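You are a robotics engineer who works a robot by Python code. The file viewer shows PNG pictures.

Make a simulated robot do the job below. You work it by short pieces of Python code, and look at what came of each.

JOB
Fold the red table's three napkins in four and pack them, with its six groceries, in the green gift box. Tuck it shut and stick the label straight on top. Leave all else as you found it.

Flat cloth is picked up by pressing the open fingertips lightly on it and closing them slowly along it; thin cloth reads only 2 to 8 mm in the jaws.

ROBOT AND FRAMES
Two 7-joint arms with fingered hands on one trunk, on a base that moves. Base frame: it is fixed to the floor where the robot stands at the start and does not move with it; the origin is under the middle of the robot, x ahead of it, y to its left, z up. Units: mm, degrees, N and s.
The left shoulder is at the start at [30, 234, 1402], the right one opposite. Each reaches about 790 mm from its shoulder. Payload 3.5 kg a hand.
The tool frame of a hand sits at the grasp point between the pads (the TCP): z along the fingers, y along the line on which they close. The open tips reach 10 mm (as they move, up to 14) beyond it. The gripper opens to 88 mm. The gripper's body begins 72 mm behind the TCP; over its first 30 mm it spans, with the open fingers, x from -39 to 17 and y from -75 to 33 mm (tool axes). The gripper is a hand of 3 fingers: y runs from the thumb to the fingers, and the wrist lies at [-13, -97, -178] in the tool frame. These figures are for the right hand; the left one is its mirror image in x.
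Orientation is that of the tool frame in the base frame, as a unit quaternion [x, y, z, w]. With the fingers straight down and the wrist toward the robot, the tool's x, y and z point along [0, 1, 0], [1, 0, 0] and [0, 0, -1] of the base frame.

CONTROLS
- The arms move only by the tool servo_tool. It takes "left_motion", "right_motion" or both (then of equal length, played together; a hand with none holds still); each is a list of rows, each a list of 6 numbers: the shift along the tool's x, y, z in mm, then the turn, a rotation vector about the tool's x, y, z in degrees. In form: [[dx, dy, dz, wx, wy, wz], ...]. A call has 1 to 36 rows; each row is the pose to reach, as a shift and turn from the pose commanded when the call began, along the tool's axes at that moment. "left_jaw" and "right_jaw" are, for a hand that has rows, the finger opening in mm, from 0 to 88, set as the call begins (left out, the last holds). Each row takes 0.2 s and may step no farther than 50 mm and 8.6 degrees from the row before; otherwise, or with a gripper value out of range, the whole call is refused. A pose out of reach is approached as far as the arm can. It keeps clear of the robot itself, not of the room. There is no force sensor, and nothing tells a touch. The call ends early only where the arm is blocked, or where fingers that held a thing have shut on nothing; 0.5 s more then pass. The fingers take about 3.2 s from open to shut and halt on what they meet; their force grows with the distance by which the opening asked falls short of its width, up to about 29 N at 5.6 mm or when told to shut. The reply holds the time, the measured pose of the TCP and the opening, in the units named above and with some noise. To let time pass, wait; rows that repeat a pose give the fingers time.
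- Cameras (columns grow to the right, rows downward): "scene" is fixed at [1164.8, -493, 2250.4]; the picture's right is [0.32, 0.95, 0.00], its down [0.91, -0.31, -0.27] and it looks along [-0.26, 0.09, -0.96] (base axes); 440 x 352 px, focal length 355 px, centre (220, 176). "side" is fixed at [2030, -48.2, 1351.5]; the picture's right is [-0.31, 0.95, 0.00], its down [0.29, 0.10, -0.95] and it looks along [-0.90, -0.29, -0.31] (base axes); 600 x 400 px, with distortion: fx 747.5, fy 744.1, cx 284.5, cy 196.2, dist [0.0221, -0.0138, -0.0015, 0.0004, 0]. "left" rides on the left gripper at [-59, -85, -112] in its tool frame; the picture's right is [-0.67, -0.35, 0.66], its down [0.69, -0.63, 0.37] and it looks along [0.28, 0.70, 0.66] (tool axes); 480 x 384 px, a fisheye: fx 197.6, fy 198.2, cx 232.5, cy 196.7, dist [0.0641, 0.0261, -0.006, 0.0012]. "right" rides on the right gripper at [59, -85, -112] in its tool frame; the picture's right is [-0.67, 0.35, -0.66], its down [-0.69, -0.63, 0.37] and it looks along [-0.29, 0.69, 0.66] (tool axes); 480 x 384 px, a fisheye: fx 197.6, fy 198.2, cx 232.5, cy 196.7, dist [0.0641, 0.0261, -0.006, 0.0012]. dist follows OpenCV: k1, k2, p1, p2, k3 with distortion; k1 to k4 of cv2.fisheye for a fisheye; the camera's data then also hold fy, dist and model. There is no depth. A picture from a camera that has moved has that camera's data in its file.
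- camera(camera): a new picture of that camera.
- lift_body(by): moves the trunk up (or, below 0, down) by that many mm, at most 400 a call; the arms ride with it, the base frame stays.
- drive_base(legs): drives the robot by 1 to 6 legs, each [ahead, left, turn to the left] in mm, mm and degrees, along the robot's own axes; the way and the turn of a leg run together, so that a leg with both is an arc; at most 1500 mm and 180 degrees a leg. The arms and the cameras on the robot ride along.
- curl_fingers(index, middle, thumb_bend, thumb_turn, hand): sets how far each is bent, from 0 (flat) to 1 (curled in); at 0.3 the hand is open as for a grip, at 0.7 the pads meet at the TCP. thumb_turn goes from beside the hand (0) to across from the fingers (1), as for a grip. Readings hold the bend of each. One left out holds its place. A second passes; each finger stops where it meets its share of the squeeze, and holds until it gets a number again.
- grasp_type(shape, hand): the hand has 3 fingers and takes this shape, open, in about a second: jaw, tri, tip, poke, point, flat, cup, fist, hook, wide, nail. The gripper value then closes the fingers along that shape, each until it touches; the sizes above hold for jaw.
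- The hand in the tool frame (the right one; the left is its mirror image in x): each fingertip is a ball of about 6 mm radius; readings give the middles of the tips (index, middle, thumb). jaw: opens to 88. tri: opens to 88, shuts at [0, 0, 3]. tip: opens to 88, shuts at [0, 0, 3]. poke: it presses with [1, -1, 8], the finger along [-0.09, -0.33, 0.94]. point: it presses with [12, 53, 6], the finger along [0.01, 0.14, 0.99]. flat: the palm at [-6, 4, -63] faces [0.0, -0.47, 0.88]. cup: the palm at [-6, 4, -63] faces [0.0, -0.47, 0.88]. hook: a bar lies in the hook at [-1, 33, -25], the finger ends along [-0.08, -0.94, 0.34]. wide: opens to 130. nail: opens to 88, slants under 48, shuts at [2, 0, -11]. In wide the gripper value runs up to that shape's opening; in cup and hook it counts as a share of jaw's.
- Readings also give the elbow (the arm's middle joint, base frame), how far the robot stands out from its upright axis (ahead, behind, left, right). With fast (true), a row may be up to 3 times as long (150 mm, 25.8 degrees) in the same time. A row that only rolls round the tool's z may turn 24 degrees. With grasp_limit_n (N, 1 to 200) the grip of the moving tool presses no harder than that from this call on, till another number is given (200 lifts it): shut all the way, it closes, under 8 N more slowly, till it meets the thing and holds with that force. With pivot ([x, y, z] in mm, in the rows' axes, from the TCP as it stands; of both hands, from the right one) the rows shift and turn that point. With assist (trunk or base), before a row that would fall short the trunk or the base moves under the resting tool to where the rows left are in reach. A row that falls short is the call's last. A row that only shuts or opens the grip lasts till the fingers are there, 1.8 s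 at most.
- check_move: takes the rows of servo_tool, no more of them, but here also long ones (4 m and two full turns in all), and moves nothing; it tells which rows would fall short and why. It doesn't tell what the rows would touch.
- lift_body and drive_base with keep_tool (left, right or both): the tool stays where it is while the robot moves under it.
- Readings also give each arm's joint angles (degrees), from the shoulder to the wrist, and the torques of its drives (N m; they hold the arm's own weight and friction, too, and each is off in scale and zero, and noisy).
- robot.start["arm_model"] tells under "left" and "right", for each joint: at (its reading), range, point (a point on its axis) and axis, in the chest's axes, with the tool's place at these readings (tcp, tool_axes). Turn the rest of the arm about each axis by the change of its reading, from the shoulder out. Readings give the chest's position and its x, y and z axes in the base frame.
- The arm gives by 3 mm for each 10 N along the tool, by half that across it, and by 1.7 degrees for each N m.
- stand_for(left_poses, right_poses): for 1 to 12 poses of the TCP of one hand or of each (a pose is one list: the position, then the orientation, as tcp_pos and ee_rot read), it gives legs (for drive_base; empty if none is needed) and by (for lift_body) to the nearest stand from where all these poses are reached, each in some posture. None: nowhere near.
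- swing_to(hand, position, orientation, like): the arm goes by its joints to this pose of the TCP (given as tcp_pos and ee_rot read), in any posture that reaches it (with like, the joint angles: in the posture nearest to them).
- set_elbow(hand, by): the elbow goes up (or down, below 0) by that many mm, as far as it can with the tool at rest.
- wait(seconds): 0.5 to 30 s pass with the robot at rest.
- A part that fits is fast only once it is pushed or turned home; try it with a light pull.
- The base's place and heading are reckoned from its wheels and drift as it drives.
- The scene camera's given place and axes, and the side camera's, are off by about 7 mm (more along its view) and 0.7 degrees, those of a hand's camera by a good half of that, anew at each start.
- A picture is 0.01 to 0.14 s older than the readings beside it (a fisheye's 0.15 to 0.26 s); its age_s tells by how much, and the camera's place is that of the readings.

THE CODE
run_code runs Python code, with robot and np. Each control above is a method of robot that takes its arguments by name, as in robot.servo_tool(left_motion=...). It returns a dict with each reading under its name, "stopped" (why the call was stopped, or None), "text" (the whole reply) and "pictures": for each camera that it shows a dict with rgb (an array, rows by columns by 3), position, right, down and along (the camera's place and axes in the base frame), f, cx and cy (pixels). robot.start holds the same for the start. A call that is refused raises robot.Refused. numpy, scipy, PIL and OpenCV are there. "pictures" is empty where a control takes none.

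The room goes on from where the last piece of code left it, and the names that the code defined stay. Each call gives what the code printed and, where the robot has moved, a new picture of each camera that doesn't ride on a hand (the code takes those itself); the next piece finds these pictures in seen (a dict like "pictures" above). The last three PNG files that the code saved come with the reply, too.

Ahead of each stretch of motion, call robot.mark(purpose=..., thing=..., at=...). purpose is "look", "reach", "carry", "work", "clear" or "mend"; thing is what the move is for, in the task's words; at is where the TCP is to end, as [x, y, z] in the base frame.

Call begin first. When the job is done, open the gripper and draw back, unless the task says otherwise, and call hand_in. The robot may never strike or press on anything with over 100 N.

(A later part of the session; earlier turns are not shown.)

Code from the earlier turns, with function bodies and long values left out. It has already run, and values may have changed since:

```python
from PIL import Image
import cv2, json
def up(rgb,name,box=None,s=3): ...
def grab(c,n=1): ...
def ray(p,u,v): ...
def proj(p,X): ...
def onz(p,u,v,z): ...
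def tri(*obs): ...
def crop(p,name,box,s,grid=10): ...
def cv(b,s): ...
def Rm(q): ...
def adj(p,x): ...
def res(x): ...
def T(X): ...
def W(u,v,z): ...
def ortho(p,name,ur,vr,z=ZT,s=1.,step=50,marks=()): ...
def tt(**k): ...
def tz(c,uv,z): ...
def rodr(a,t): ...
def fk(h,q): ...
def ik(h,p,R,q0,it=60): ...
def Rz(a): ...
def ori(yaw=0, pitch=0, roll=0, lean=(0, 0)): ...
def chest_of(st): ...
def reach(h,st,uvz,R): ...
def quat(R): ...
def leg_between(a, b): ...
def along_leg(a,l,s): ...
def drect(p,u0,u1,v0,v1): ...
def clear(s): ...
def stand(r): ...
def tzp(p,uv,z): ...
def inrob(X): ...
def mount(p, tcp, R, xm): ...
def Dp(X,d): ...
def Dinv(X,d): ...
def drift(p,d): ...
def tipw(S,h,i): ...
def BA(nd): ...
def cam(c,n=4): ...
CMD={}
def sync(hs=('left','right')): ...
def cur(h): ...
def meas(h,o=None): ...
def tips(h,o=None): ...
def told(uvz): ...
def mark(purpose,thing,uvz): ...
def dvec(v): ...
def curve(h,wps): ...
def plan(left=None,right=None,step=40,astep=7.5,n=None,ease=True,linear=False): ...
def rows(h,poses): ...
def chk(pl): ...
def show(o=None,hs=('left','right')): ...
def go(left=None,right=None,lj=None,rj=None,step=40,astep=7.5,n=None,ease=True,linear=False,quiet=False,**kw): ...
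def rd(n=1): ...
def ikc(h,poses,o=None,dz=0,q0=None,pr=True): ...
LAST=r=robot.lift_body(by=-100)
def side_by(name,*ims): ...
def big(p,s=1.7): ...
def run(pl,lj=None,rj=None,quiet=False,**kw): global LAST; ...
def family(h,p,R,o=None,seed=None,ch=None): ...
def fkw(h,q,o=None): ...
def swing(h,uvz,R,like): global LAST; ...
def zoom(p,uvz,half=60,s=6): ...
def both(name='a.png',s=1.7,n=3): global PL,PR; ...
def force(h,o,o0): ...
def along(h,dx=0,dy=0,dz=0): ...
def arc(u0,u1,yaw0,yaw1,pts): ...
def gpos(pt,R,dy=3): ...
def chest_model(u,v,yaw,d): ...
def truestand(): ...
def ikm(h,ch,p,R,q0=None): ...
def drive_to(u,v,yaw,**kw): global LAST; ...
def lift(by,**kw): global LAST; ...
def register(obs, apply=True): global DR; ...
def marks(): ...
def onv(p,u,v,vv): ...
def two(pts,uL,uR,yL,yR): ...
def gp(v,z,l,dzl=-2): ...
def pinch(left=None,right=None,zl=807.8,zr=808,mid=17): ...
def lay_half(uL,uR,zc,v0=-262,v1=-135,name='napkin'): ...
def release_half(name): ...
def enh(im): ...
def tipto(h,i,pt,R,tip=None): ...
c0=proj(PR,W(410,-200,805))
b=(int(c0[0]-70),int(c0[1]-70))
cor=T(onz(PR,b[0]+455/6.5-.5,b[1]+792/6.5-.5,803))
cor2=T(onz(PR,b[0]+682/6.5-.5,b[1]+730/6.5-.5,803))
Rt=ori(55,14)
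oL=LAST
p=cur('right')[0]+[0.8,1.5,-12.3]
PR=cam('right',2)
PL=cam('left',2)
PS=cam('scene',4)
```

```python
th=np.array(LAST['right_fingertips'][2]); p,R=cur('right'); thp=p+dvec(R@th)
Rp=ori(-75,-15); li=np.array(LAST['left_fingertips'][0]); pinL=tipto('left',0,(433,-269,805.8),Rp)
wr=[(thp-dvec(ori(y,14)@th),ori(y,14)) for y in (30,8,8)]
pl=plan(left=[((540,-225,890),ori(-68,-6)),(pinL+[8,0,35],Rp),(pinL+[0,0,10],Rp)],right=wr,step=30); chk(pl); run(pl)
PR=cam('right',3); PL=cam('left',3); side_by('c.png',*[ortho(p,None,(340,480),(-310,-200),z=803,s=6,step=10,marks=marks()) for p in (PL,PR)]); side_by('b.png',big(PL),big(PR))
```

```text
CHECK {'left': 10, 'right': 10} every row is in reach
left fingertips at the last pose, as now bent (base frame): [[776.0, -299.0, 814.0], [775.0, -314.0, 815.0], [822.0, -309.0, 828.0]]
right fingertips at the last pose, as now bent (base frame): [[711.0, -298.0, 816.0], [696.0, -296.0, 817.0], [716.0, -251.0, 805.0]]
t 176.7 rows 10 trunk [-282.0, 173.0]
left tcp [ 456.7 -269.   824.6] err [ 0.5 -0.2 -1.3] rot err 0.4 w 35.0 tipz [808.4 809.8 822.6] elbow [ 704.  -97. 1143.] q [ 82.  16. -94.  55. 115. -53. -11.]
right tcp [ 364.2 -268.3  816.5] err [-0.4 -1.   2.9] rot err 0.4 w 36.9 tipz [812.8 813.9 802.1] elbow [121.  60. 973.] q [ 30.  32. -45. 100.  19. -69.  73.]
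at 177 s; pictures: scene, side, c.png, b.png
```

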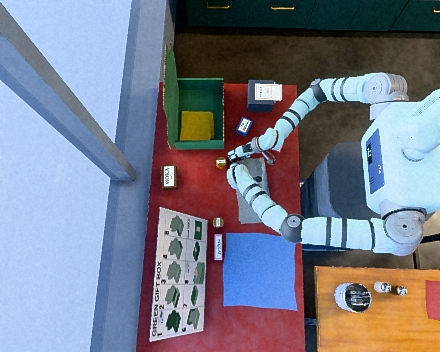

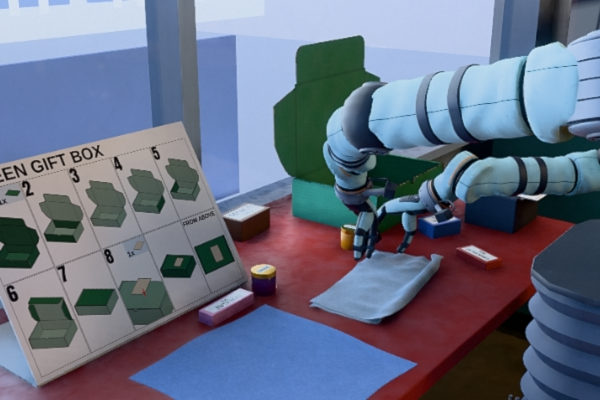

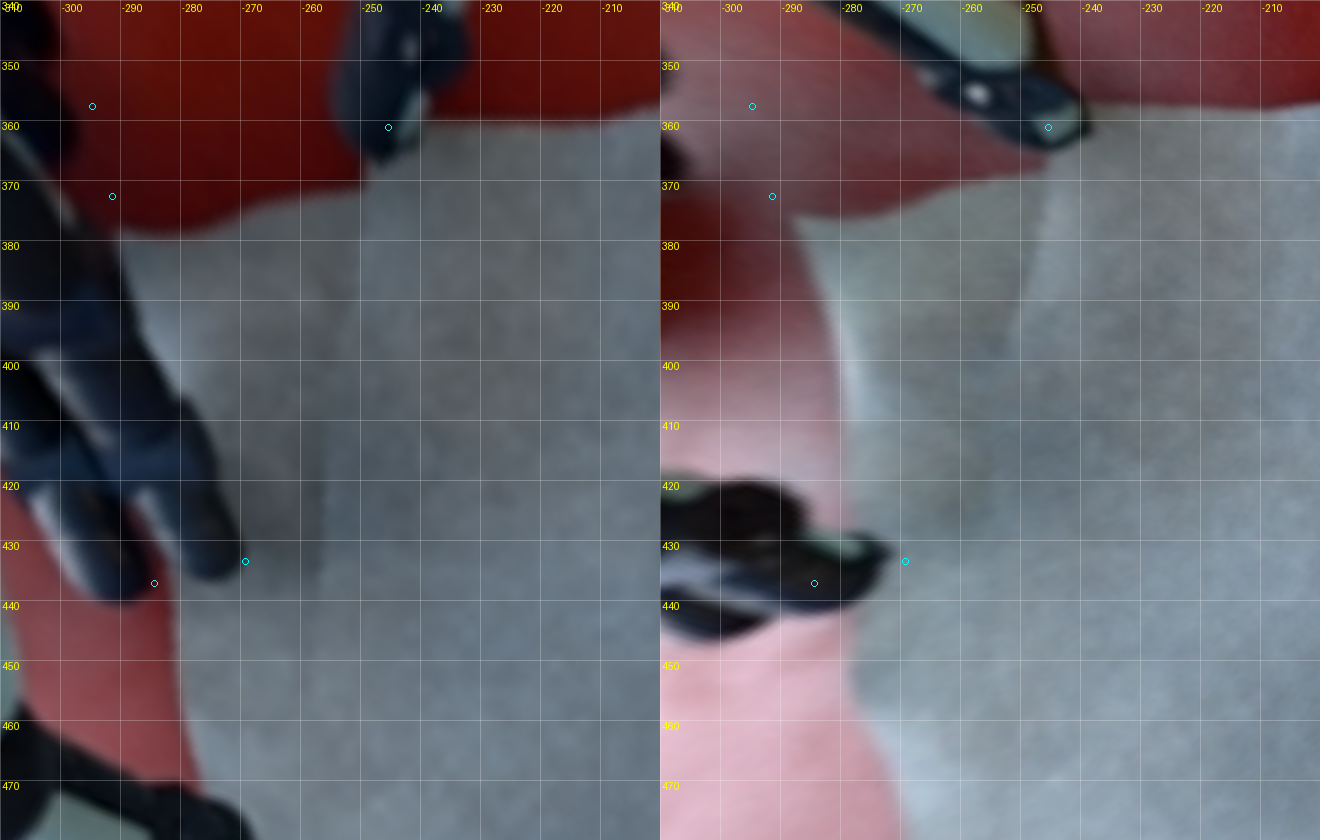

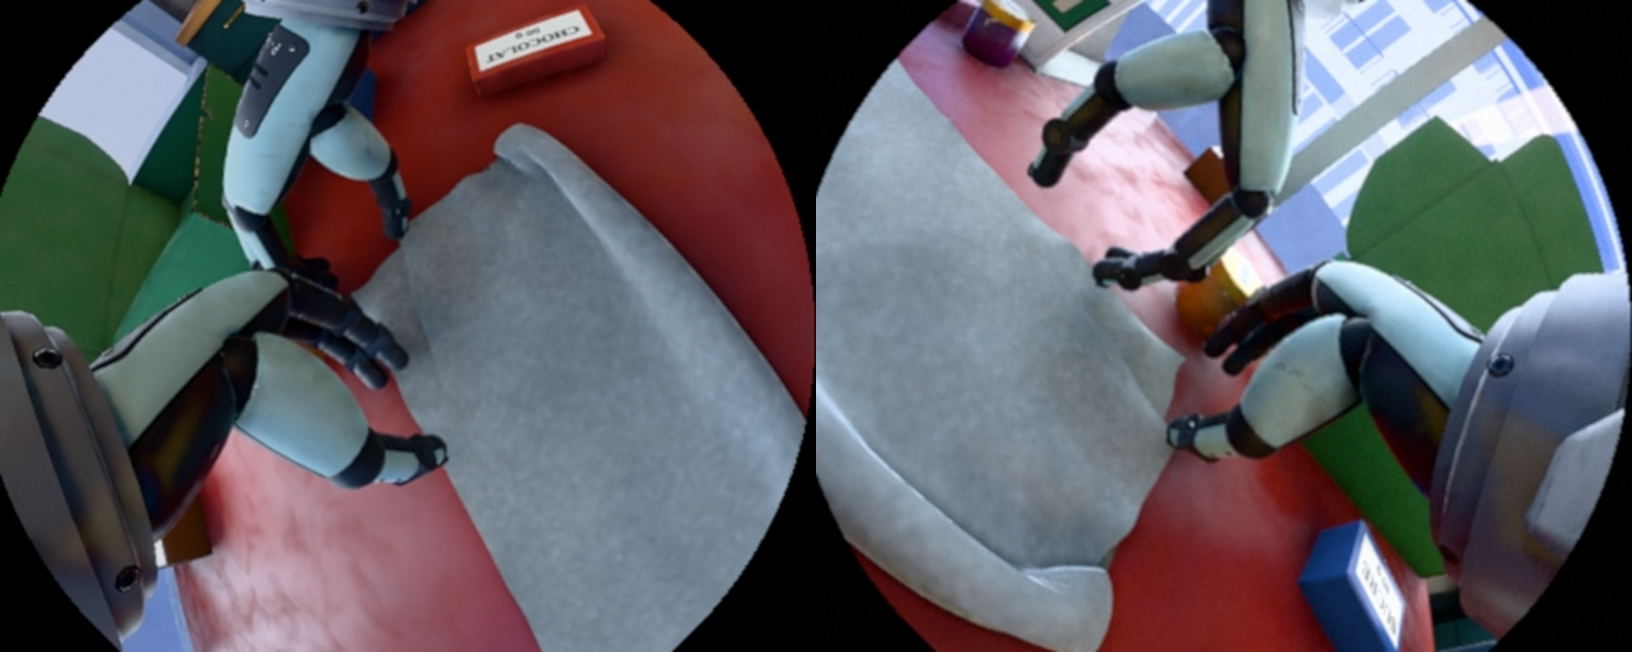

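```python
both('a.png',1.7,2)
show(LAST) if False else None
print(cur('left')[0],cur('right')[0])
print(tips('left'),tips('right'))
import inspect
```

```text
[ 456.19835912 -268.78862026  825.85641352] [ 364.58038056 -267.31661797  813.61554065]
[[ 433.57391526 -269.14007768  814.41173209]
 [ 437.18080279 -284.22318558  815.82248311]
 [ 480.63499481 -262.7418481   828.59649327]] [[ 372.78014812 -291.18137672  818.7633093 ]
 [ 357.81193341 -294.57083903  819.90089173]
 [ 361.26312282 -245.32904672  808.08754413]]
at 177 s; pictures: a.png
```

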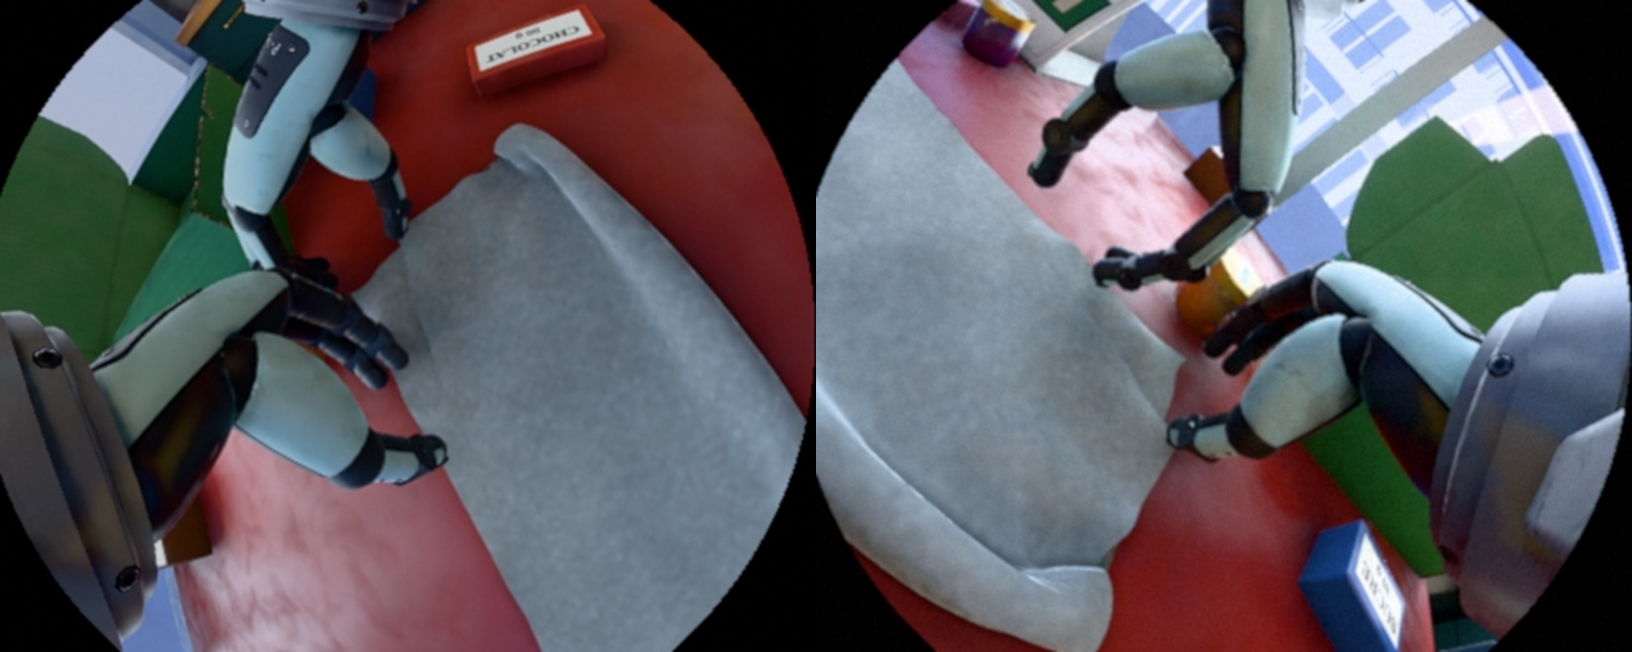

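```python
a=ortho(PL,None,(320,680),(-380,-90),z=804,s=2.2); b=ortho(PR,None,(320,680),(-380,-90),z=804,s=2.2)
side_by('a.png',a,b)
print(pinL, CMD)
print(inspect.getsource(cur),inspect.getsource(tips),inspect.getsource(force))
```

```text
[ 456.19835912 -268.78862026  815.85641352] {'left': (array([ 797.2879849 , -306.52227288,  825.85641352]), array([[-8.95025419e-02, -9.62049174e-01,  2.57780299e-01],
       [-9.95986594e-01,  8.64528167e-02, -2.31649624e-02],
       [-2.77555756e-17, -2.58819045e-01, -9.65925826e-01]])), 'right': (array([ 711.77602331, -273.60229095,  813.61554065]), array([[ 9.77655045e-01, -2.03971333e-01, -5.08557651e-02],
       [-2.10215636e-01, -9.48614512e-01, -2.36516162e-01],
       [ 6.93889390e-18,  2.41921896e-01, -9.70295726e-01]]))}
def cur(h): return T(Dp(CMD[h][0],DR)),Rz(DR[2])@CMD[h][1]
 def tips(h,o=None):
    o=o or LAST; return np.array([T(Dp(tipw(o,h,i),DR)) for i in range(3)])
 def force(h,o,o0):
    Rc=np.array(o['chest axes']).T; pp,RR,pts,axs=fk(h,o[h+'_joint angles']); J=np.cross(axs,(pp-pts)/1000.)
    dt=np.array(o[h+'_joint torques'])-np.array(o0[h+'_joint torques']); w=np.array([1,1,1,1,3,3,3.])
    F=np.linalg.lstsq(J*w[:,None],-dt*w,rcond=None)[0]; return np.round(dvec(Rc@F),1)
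at 177 s; pictures: a.png
```

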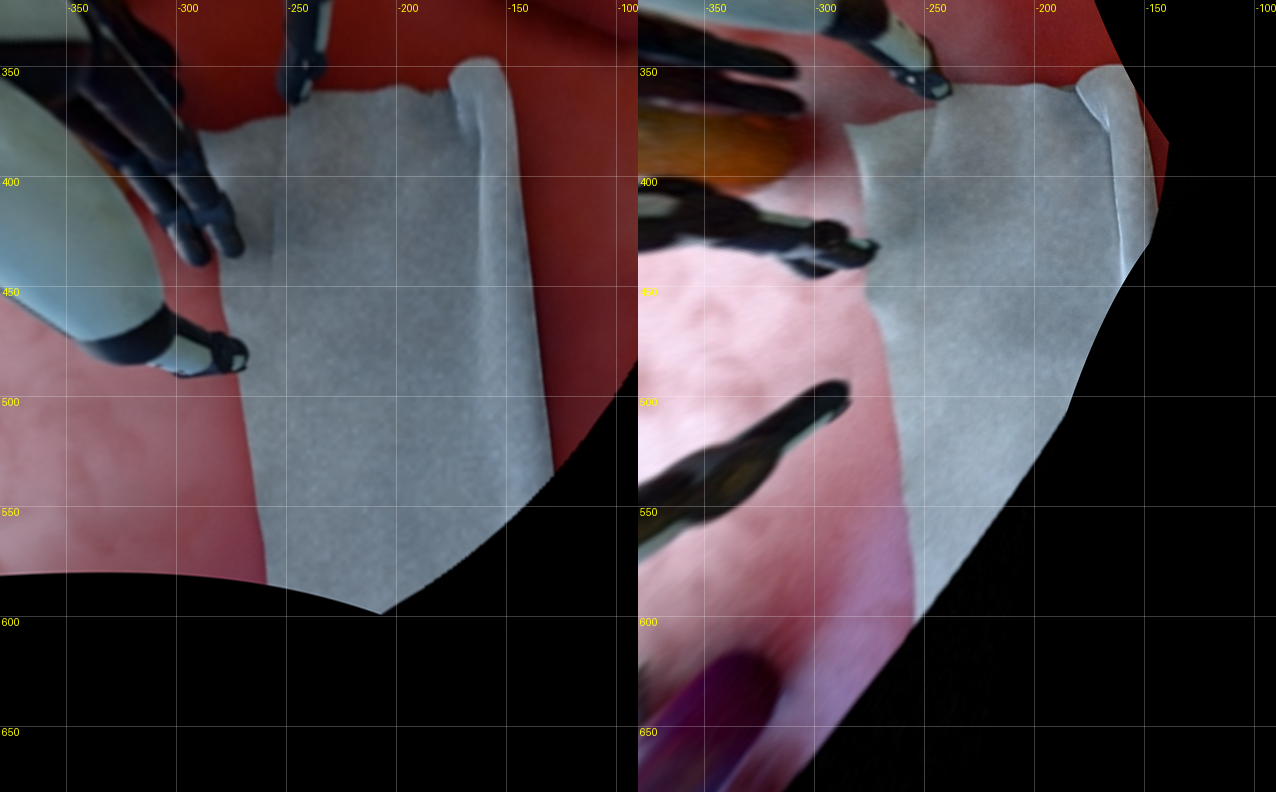

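```python
mark('mend','grey napkin',(360,-295,814))
go(left=[(pinL,Rp)],n=2)
print(tips('left'))
p0,R0=cur('right')
print(LAST['right_fingertips'])
th=np.array(LAST['right_fingertips'][2])
# thumb position as commanded
t0=p0+dvec(R0@th); print(t0)
R1=ori(-4,14)
th1=th+np.array([0,7.5,0.6])
p1=t0+np.array([3,-34,0.3])-dvec(R1@th1)
print(p1, p1+dvec(R1@(np.array(LAST['right_fingertips'][0])+[0,-7.5,0])),p1+dvec(R1@(np.array(LAST['right_fingertips'][1])+[0,-7.5,0])))
go(right=[(p1,R1)],rj=22,n=6)
print(tips('right'))
both('a.png',1.7,2)
a=ortho(PL,None,(320,680),(-380,-90),z=804,s=2.2); b=ortho(PR,None,(320,680),(-380,-90),z=804,s=2.2)
side_by('b.png',a,b)
```

```text
t 177.5 rows 2 trunk [-282.0, 173.0]
left tcp [ 455.7 -268.8  816.2] err [-0.5 -0.1  0.3] rot err 0.3 w 35.3 tipz [801.  801.5 814.1] elbow [ 700.  -94. 1135.] q [ 81.  15. -94.  53. 115. -52. -13.]
[[ 433.91516204 -269.55310988  807.01809772]
 [ 436.1400965  -284.07065936  807.4875908 ]
 [ 479.62856268 -262.57920745  820.12724287]]
[[5.3, 23.7, 3.5], [-10.0, 25.2, 2.8], [0.3, -24.5, 2.9]]
[ 361.66664405 -244.42871644  804.8745966 ]
[ 363.27580456 -294.01797173  812.68330386] [ 367.40734194 -310.91284567  813.20640353] [ 352.05489829 -311.12853702  814.24849338]
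t 179.3 rows 6 trunk [-282.0, 173.0]
right tcp [ 362.8 -293.7  814.3] err [-0.5  0.4  1.6] rot err 0.5 w 23.2 tipz [809.3 809.1 801.9] elbow [159.  49. 962.] q [ 32.  24. -42.  93.  15. -78.  81.]
[[ 366.90320258 -311.45913396  815.26464065]
 [ 351.05972767 -310.07948137  815.12020537]
 [ 364.46288551 -277.58082555  807.94924103]]
at 179 s; pictures: scene, side, a.png, b.png
```

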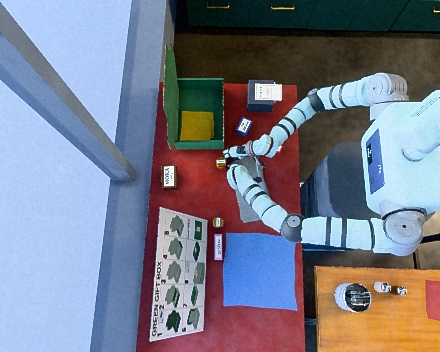

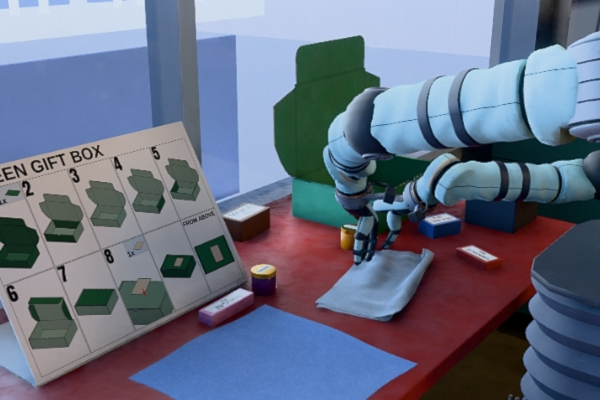

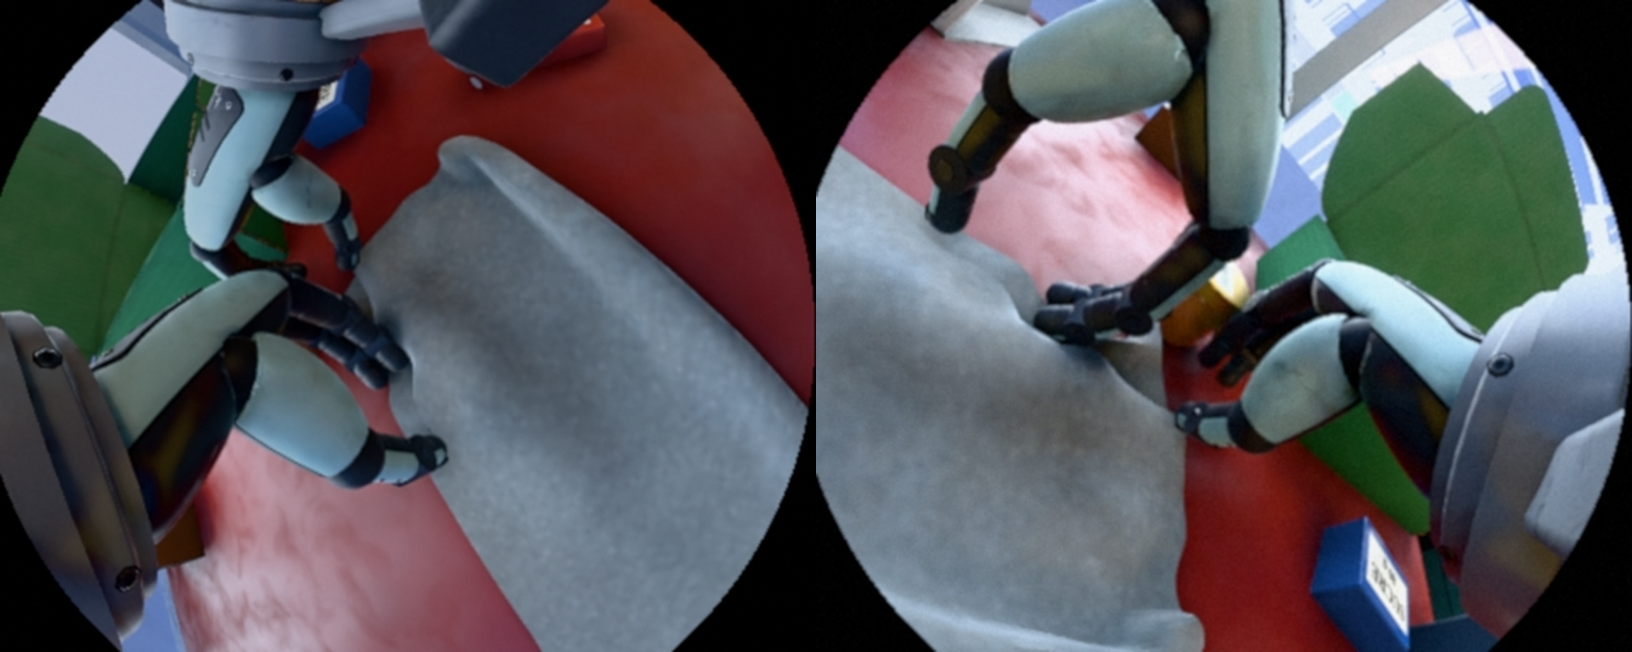

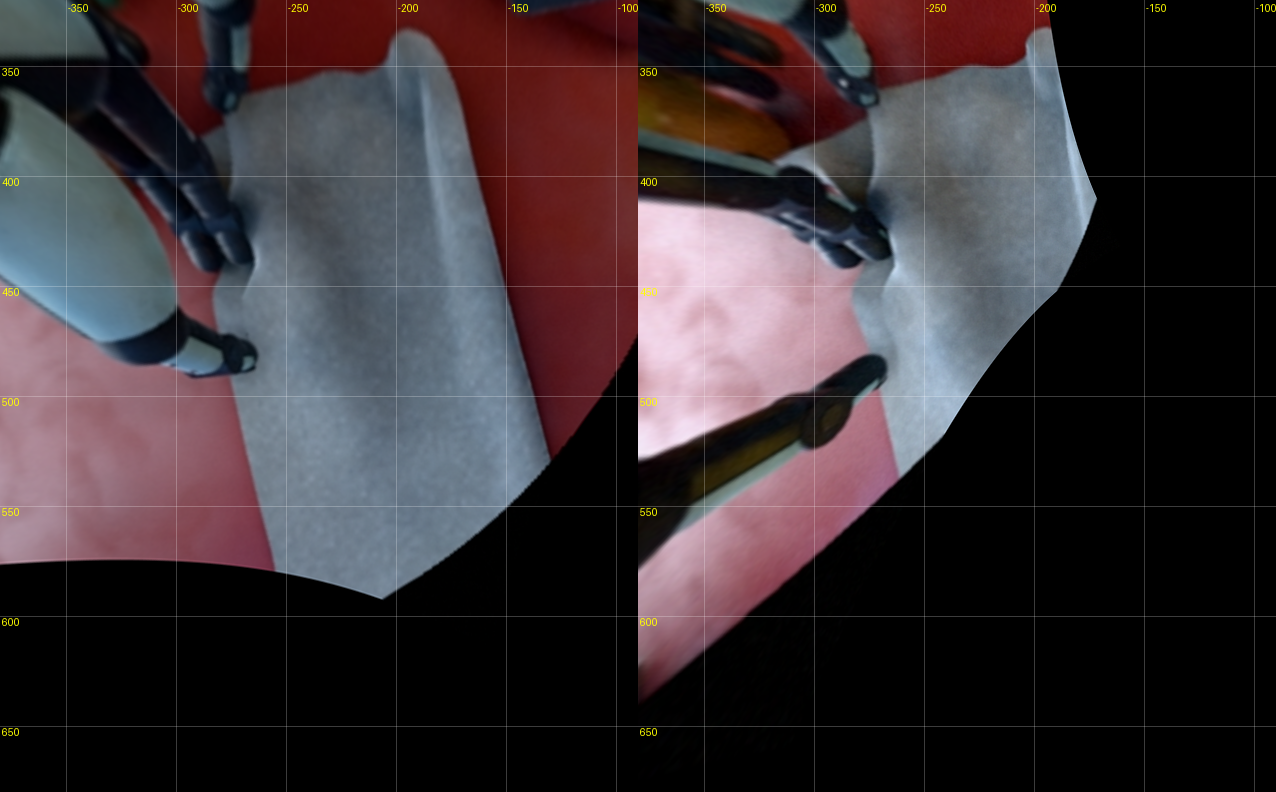

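```python
mark('mend','grey napkin',(365,-255,850))
pL=cur('left')[0]; pR=cur('right')[0]
go(left=[(pL+[2,0,14],Rp),((505,-250,875),ori(-70,-5))],right=[(pR+[0,0,10],None),((358,-258,845),ori(5,3))],n=5,rj=22)
both('a.png',1.7,3)
a=ortho(PL,None,(320,680),(-380,-90),z=804,s=2.2); b=ortho(PR,None,(320,680),(-380,-90),z=804,s=2.2)
side_by('b.png',a,b)
ps=cam('side',4); pc=cam('scene',4)
side_by('c.png',zoom(ps,(490,-210,804),90,4),ortho(pc,None,(320,680),(-380,-90),z=804,s=2.0))
```

```text
t 180.9 rows 5 trunk [-282.0, 173.0]
left tcp [ 505.5 -250.8  873.6] err [ 0.5 -0.8 -1.4] rot err 0.6 w 36.9 tipz [862.7 862.9 867.3] elbow [ 803.  -94. 1190.] q [ 85.  37. -97.  84. 104. -38.   0.]
right tcp [ 357.2 -258.4  844.4] err [-0.8 -0.4 -0.6] rot err 0.3 w 23.9 tipz [836.1 836.  835.2] elbow [132.  46. 977.] q [ 32.  30. -38. 103.  38. -89.  72.]
at 181 s; pictures: scene, side, a.png, b.png, c.png
```

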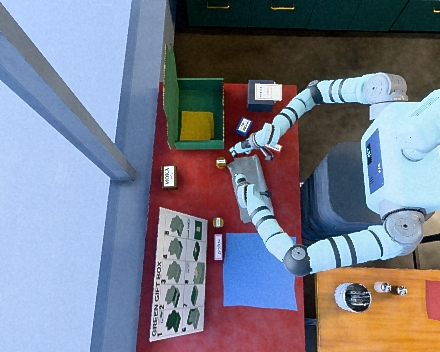

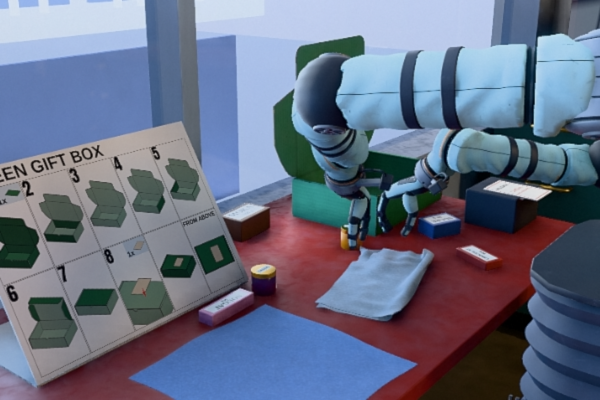

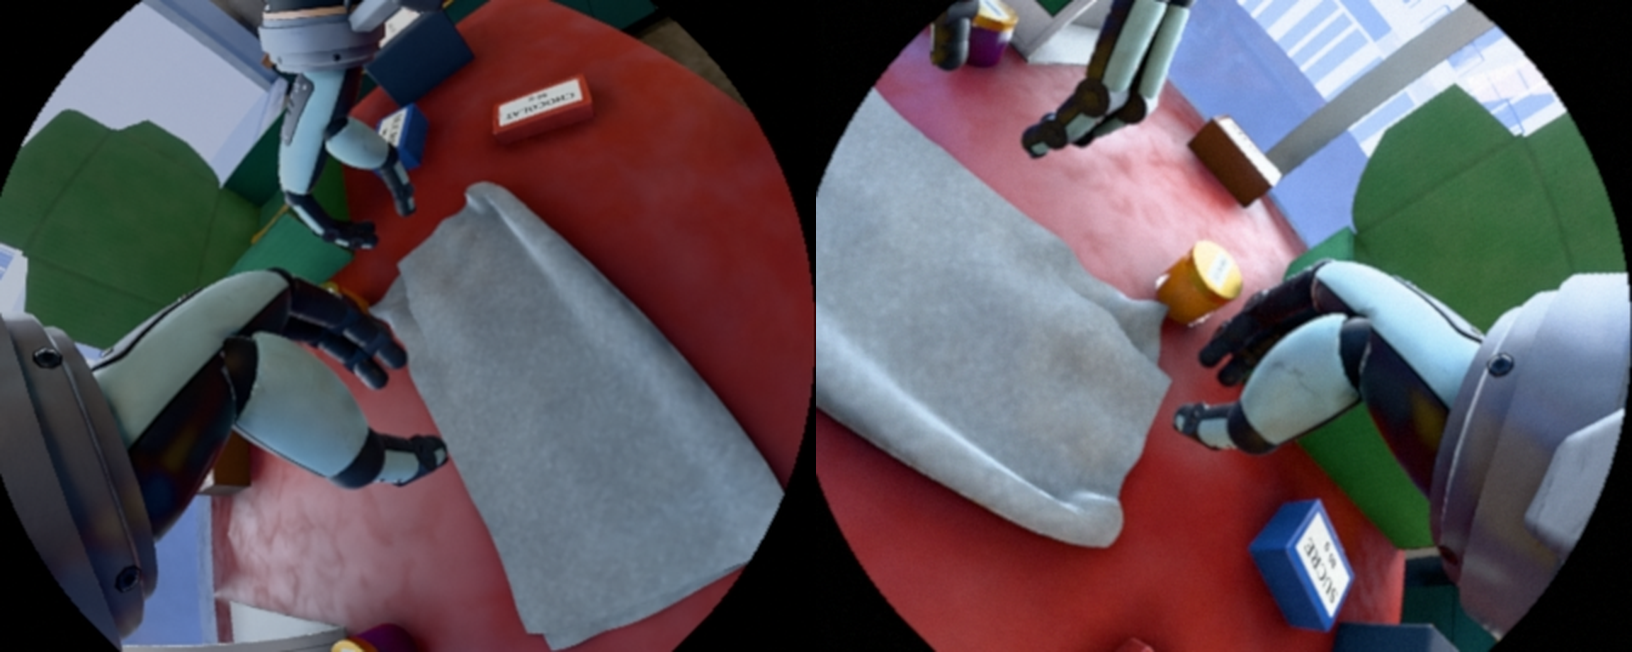

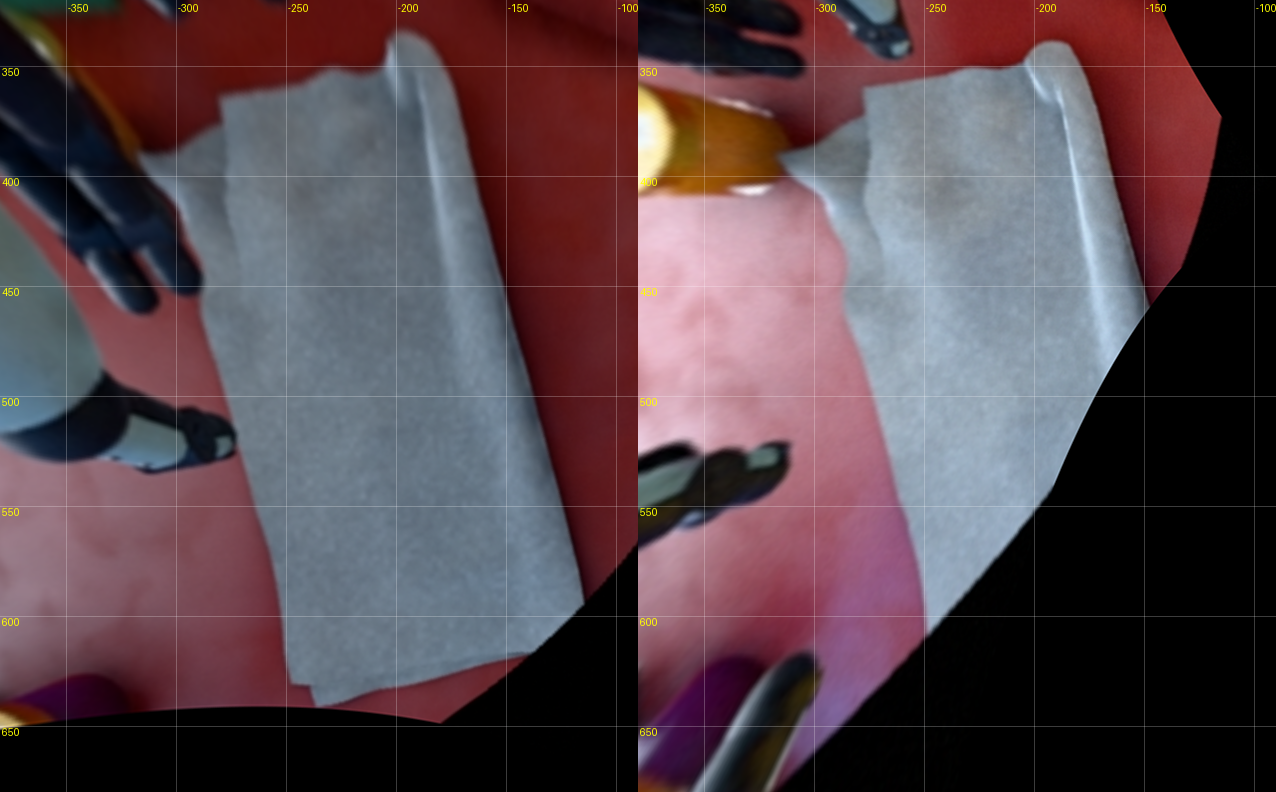

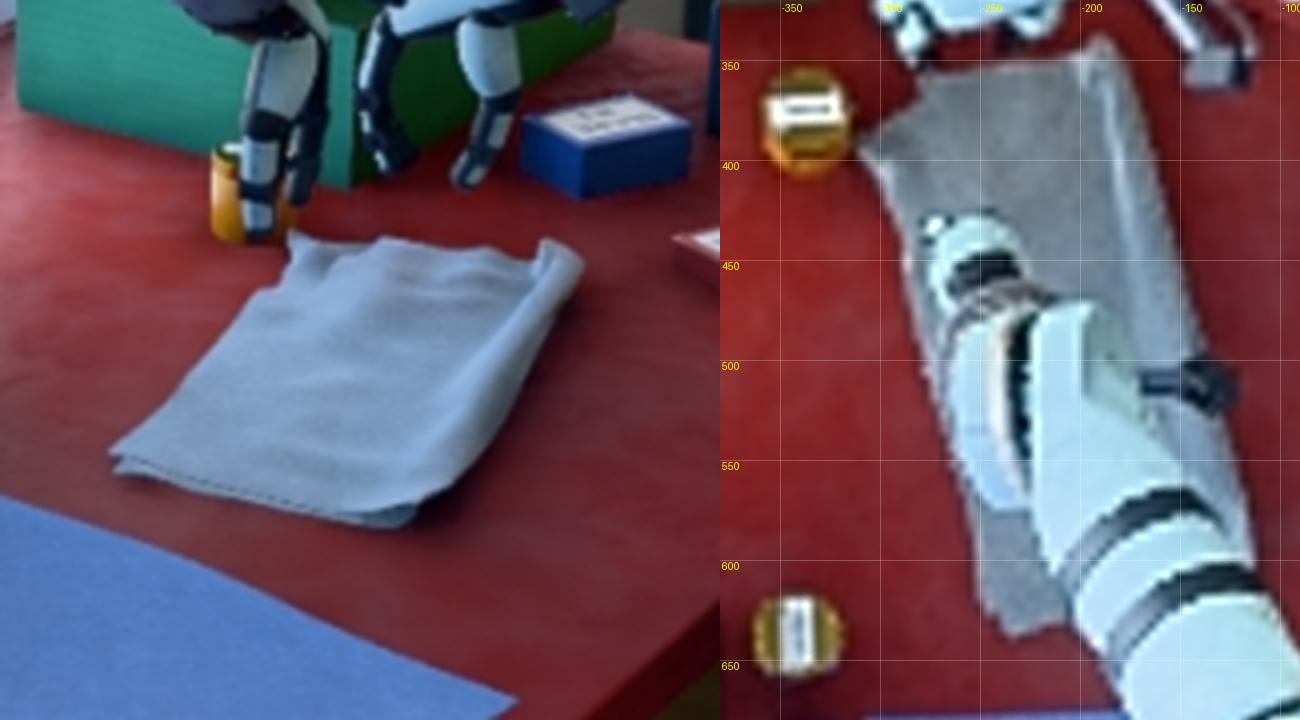

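```python
th_=np.radians(14); A_=np.array([np.cos(th_),np.sin(th_)]); B_=np.array([-np.sin(th_),np.cos(th_)])
pf=425*A_-354*B_; pn=428*A_-273*B_; print(pf,pn)
PL=cam('left',8);PR=cam('right',8)
def enh2(I,lo=2,hi=98):
    a=np.array(I.convert('L')).astype(float); g=cv2.GaussianBlur(a,(0,0),1.5); b=g-cv2.GaussianBlur(a,(0,0),14); return Image.fromarray(np.clip(128+b*14,0,255).astype(np.uint8)).convert('RGB')
a=ortho(PL,None,(400,660),(-320,-90),z=805,s=3,marks=[pf,pn]); b=ortho(PR,None,(400,660),(-320,-90),z=805,s=3,marks=[pf,pn])
side_by('b.png',enh2(a),enh2(b))
RR=ori(104); RL=ori(-76,1.5)
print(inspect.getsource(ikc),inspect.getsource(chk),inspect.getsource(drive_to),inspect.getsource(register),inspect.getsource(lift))
pl=plan(left=[((500,-190,862),ori(-74,0)),(gpos((*pn,826),RL),RL),(gpos((*pn,808),RL),RL)],right=[((400,-255,872),ori(45)),(gpos((*pf,835),RR),RR),(gpos((*pf,808),RR),RR)]); chk(pl)
```

```text
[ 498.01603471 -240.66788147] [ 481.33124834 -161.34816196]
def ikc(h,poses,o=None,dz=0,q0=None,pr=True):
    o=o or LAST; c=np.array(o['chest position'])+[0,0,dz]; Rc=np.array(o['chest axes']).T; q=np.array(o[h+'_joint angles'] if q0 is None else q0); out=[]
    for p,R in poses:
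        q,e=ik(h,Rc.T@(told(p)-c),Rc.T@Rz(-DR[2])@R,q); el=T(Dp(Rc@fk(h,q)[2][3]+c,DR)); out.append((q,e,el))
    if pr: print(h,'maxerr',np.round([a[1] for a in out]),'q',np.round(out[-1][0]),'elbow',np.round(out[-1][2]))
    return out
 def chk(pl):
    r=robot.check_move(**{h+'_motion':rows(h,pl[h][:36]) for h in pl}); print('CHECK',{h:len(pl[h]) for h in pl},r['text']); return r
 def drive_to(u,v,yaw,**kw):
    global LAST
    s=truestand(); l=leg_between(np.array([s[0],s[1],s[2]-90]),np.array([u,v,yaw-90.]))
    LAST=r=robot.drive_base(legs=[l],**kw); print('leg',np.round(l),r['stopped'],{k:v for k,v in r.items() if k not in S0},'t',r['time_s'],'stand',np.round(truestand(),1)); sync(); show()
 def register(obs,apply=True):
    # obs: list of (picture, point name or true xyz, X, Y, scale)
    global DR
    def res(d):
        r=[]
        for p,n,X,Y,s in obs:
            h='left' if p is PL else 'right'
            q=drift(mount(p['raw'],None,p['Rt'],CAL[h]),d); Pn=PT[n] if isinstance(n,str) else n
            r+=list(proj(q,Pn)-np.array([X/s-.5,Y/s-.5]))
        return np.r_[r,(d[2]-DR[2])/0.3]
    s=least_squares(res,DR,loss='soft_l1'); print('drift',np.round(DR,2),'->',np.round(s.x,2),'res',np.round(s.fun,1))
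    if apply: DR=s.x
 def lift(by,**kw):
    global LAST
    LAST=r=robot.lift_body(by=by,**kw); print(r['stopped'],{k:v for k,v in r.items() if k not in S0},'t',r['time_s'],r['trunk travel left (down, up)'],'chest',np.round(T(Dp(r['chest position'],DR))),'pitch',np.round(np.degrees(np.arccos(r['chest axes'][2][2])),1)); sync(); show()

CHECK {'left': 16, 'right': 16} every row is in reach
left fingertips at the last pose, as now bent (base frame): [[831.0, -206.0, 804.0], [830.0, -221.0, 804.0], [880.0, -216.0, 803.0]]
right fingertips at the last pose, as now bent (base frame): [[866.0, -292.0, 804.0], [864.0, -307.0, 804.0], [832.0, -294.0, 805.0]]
at 181 s; pictures: scene, side, b.png
```

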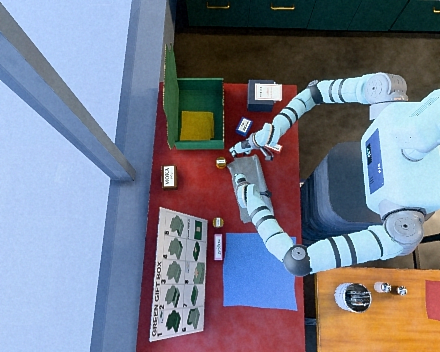

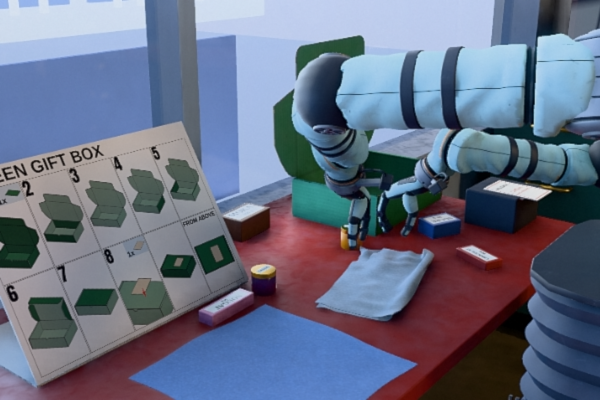

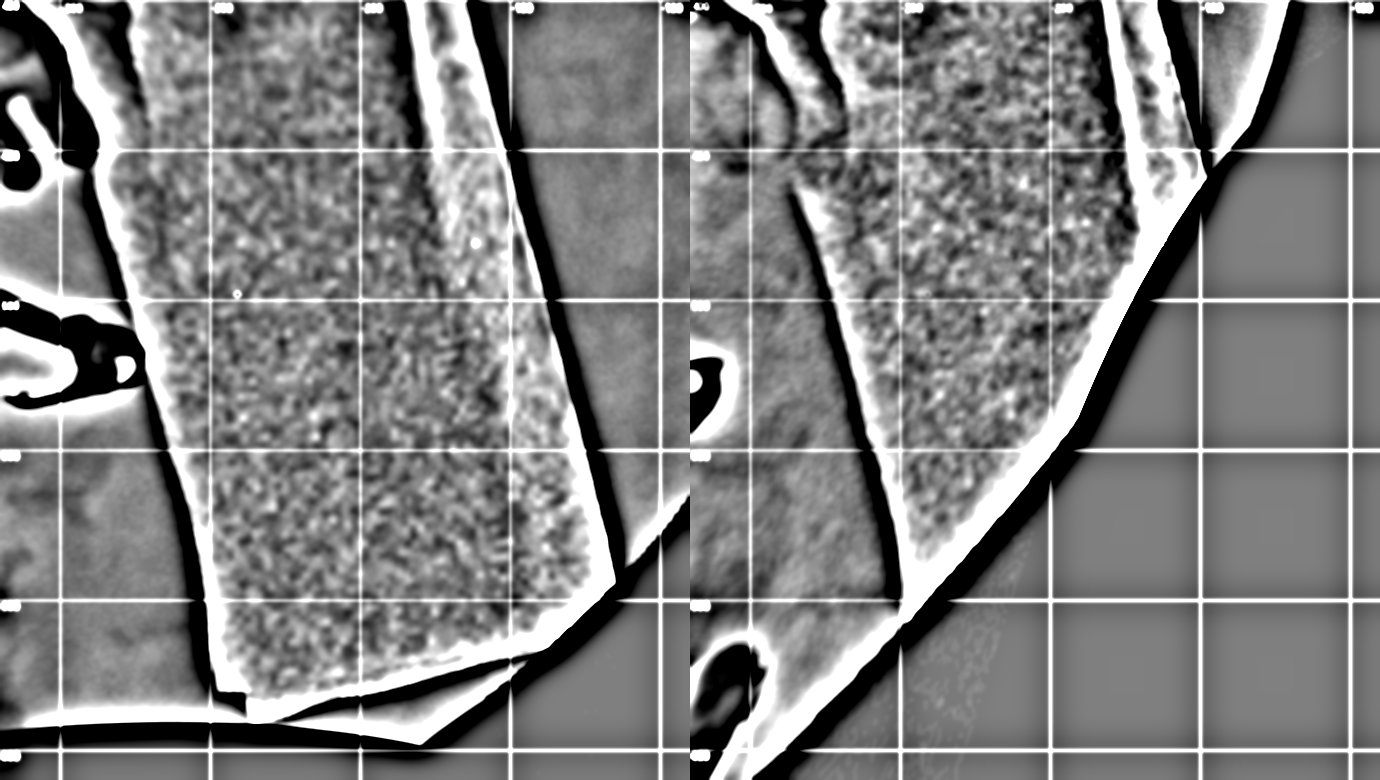

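```python
pf=425*A_-359*B_; pn=428*A_-273*B_
mark('reach','grey napkin',(*pf,808))
gL=gpos((*pn,0),RL)[:2]; gR=gpos((*pf,0),RR)[:2]
pl=plan(left=[((505,-200,868),ori(-73,-2)),((492,-168,850),RL),((*gL,824),RL)],right=[((385,-255,872),ori(35)),((450,-250,866),ori(80)),((*gR,824),RR)]); chk(pl)
run(pl,lj=38,rj=38)
print(tips('left'),tips('right'))
both('a.png',1.7,2)
```

```text
CHECK {'left': 15, 'right': 15} every row is in reach
left fingertips at the last pose, as now bent (base frame): [[831.0, -206.0, 820.0], [830.0, -221.0, 820.0], [880.0, -216.0, 819.0]]
right fingertips at the last pose, as now bent (base frame): [[865.0, -297.0, 820.0], [864.0, -312.0, 820.0], [831.0, -299.0, 821.0]]
t 185.0 rows 15 trunk [-282.0, 173.0]
left tcp [ 478.6 -162.1  822.3] err [ 0.1 -0.1 -1.7] rot err 0.5 w 37.6 tipz [814.2 813.  813.5] elbow [ 818.  -82. 1146.] q [ 76.  37. -99.  98.  71. -27.  19.]
right tcp [ 502.2 -245.8  822.7] err [ 0.1 -1.  -1.3] rot err 0.3 w 38.4 tipz [813.9 813.4 815. ] elbow [ 239.  -52. 1042.] q [ 58.  15. -48.  56. 106. -84. -45.]
[[ 453.08875069 -162.61687093  820.21544259]
 [ 456.18123251 -178.02722839  819.04179902]
 [ 503.97477584 -155.93208645  819.45642948]] [[ 525.5366849  -234.72198688  819.88000418]
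 [ 528.7486356  -250.30393254  819.41487831]
 [ 478.03564383 -250.93513598  821.04400316]]
at 185 s; pictures: scene, side, a.png
```

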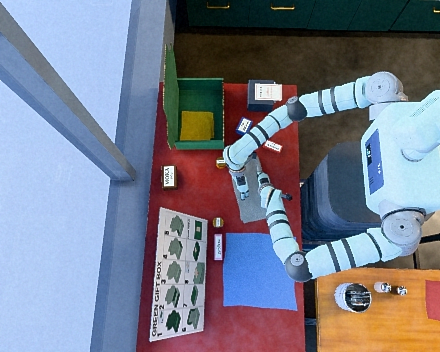

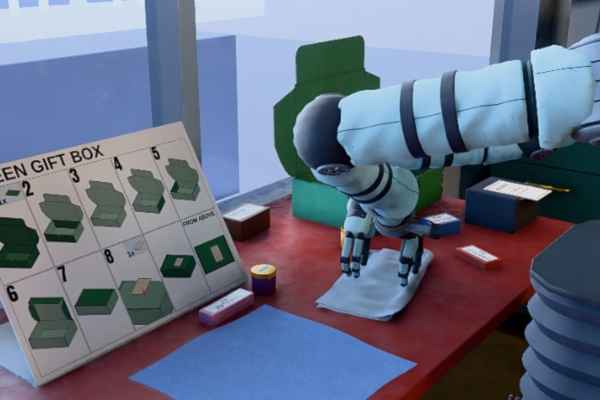

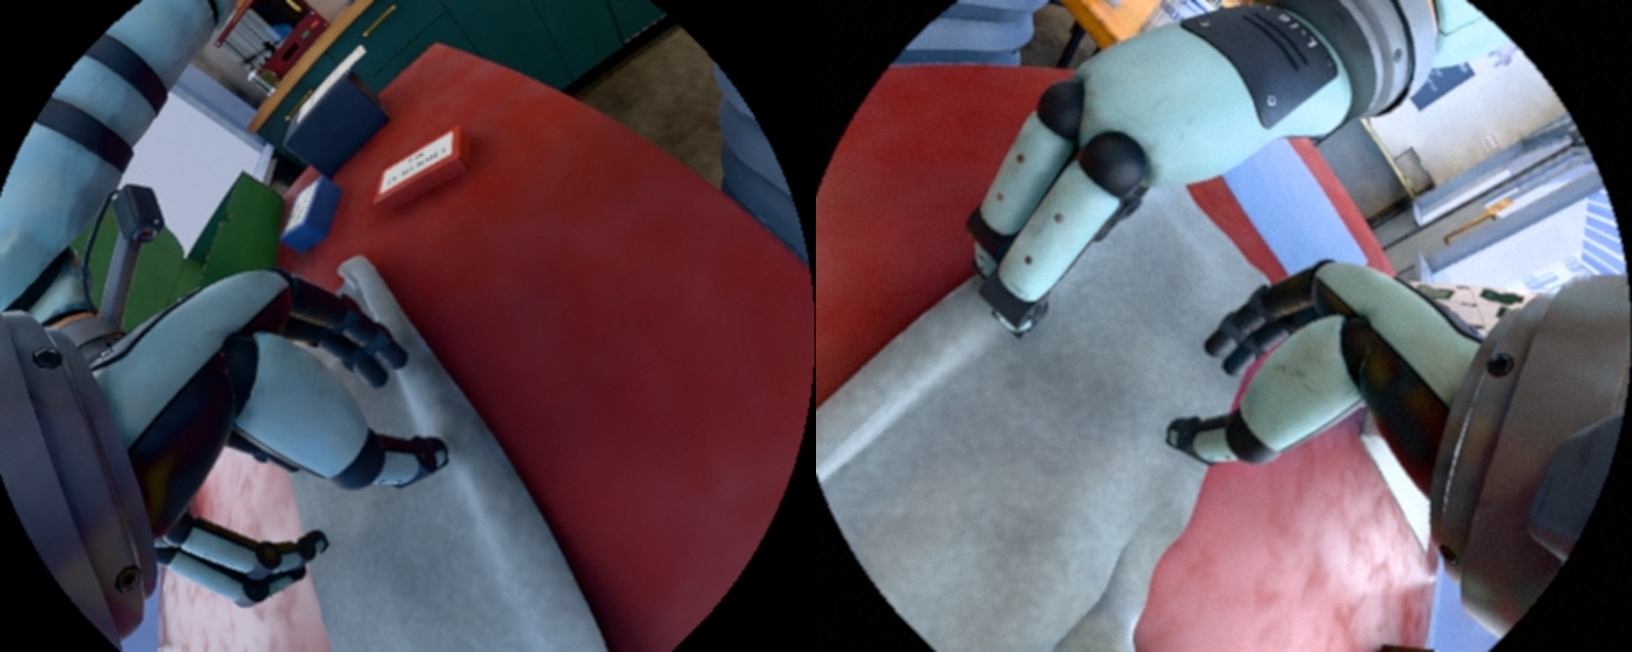

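```python
pinch(left=(gL,RL),right=(gR,RR),zl=808.6,zr=809)
both('a.png',1.7,2)
```

```text
t 186.1 rows 3 trunk [-282.0, 173.0]
left tcp [ 478.5 -161.6  810.2] err [0.  0.5 1.6] rot err 0.6 w 38.4 tipz [802.1 801.  801.9] elbow [ 814.  -82. 1138.] q [ 75.  36. -99.  96.  71. -26.  18.]
right tcp [ 502.  -245.4  810.3] err [-0.1 -0.6  1.3] rot err 0.2 w 38.8 tipz [801.5 801.7 802. ] elbow [ 245.  -50. 1039.] q [ 57.  14. -47.  53. 106. -83. -48.]
 mid left 17.9 [[-4.5, 9.0, 1.0], [8.9, 12.9, 2.2], [-0.3, -5.7, 0.0]]
 mid right 15.6 [[5.3, 7.8, 2.3], [-8.7, 12.0, 2.0], [0.7, -6.3, 0.0]]
 end left 9.9 [[-4.6, 8.4, 1.7], [10.5, 8.9, 2.4], [1.1, -4.0, 0.4]]
 end right 8.7 [[4.1, 6.8, 1.9], [-9.0, 9.1, 2.2], [0.6, -6.0, 1.1]]
at 188 s; pictures: scene, side, a.png
```

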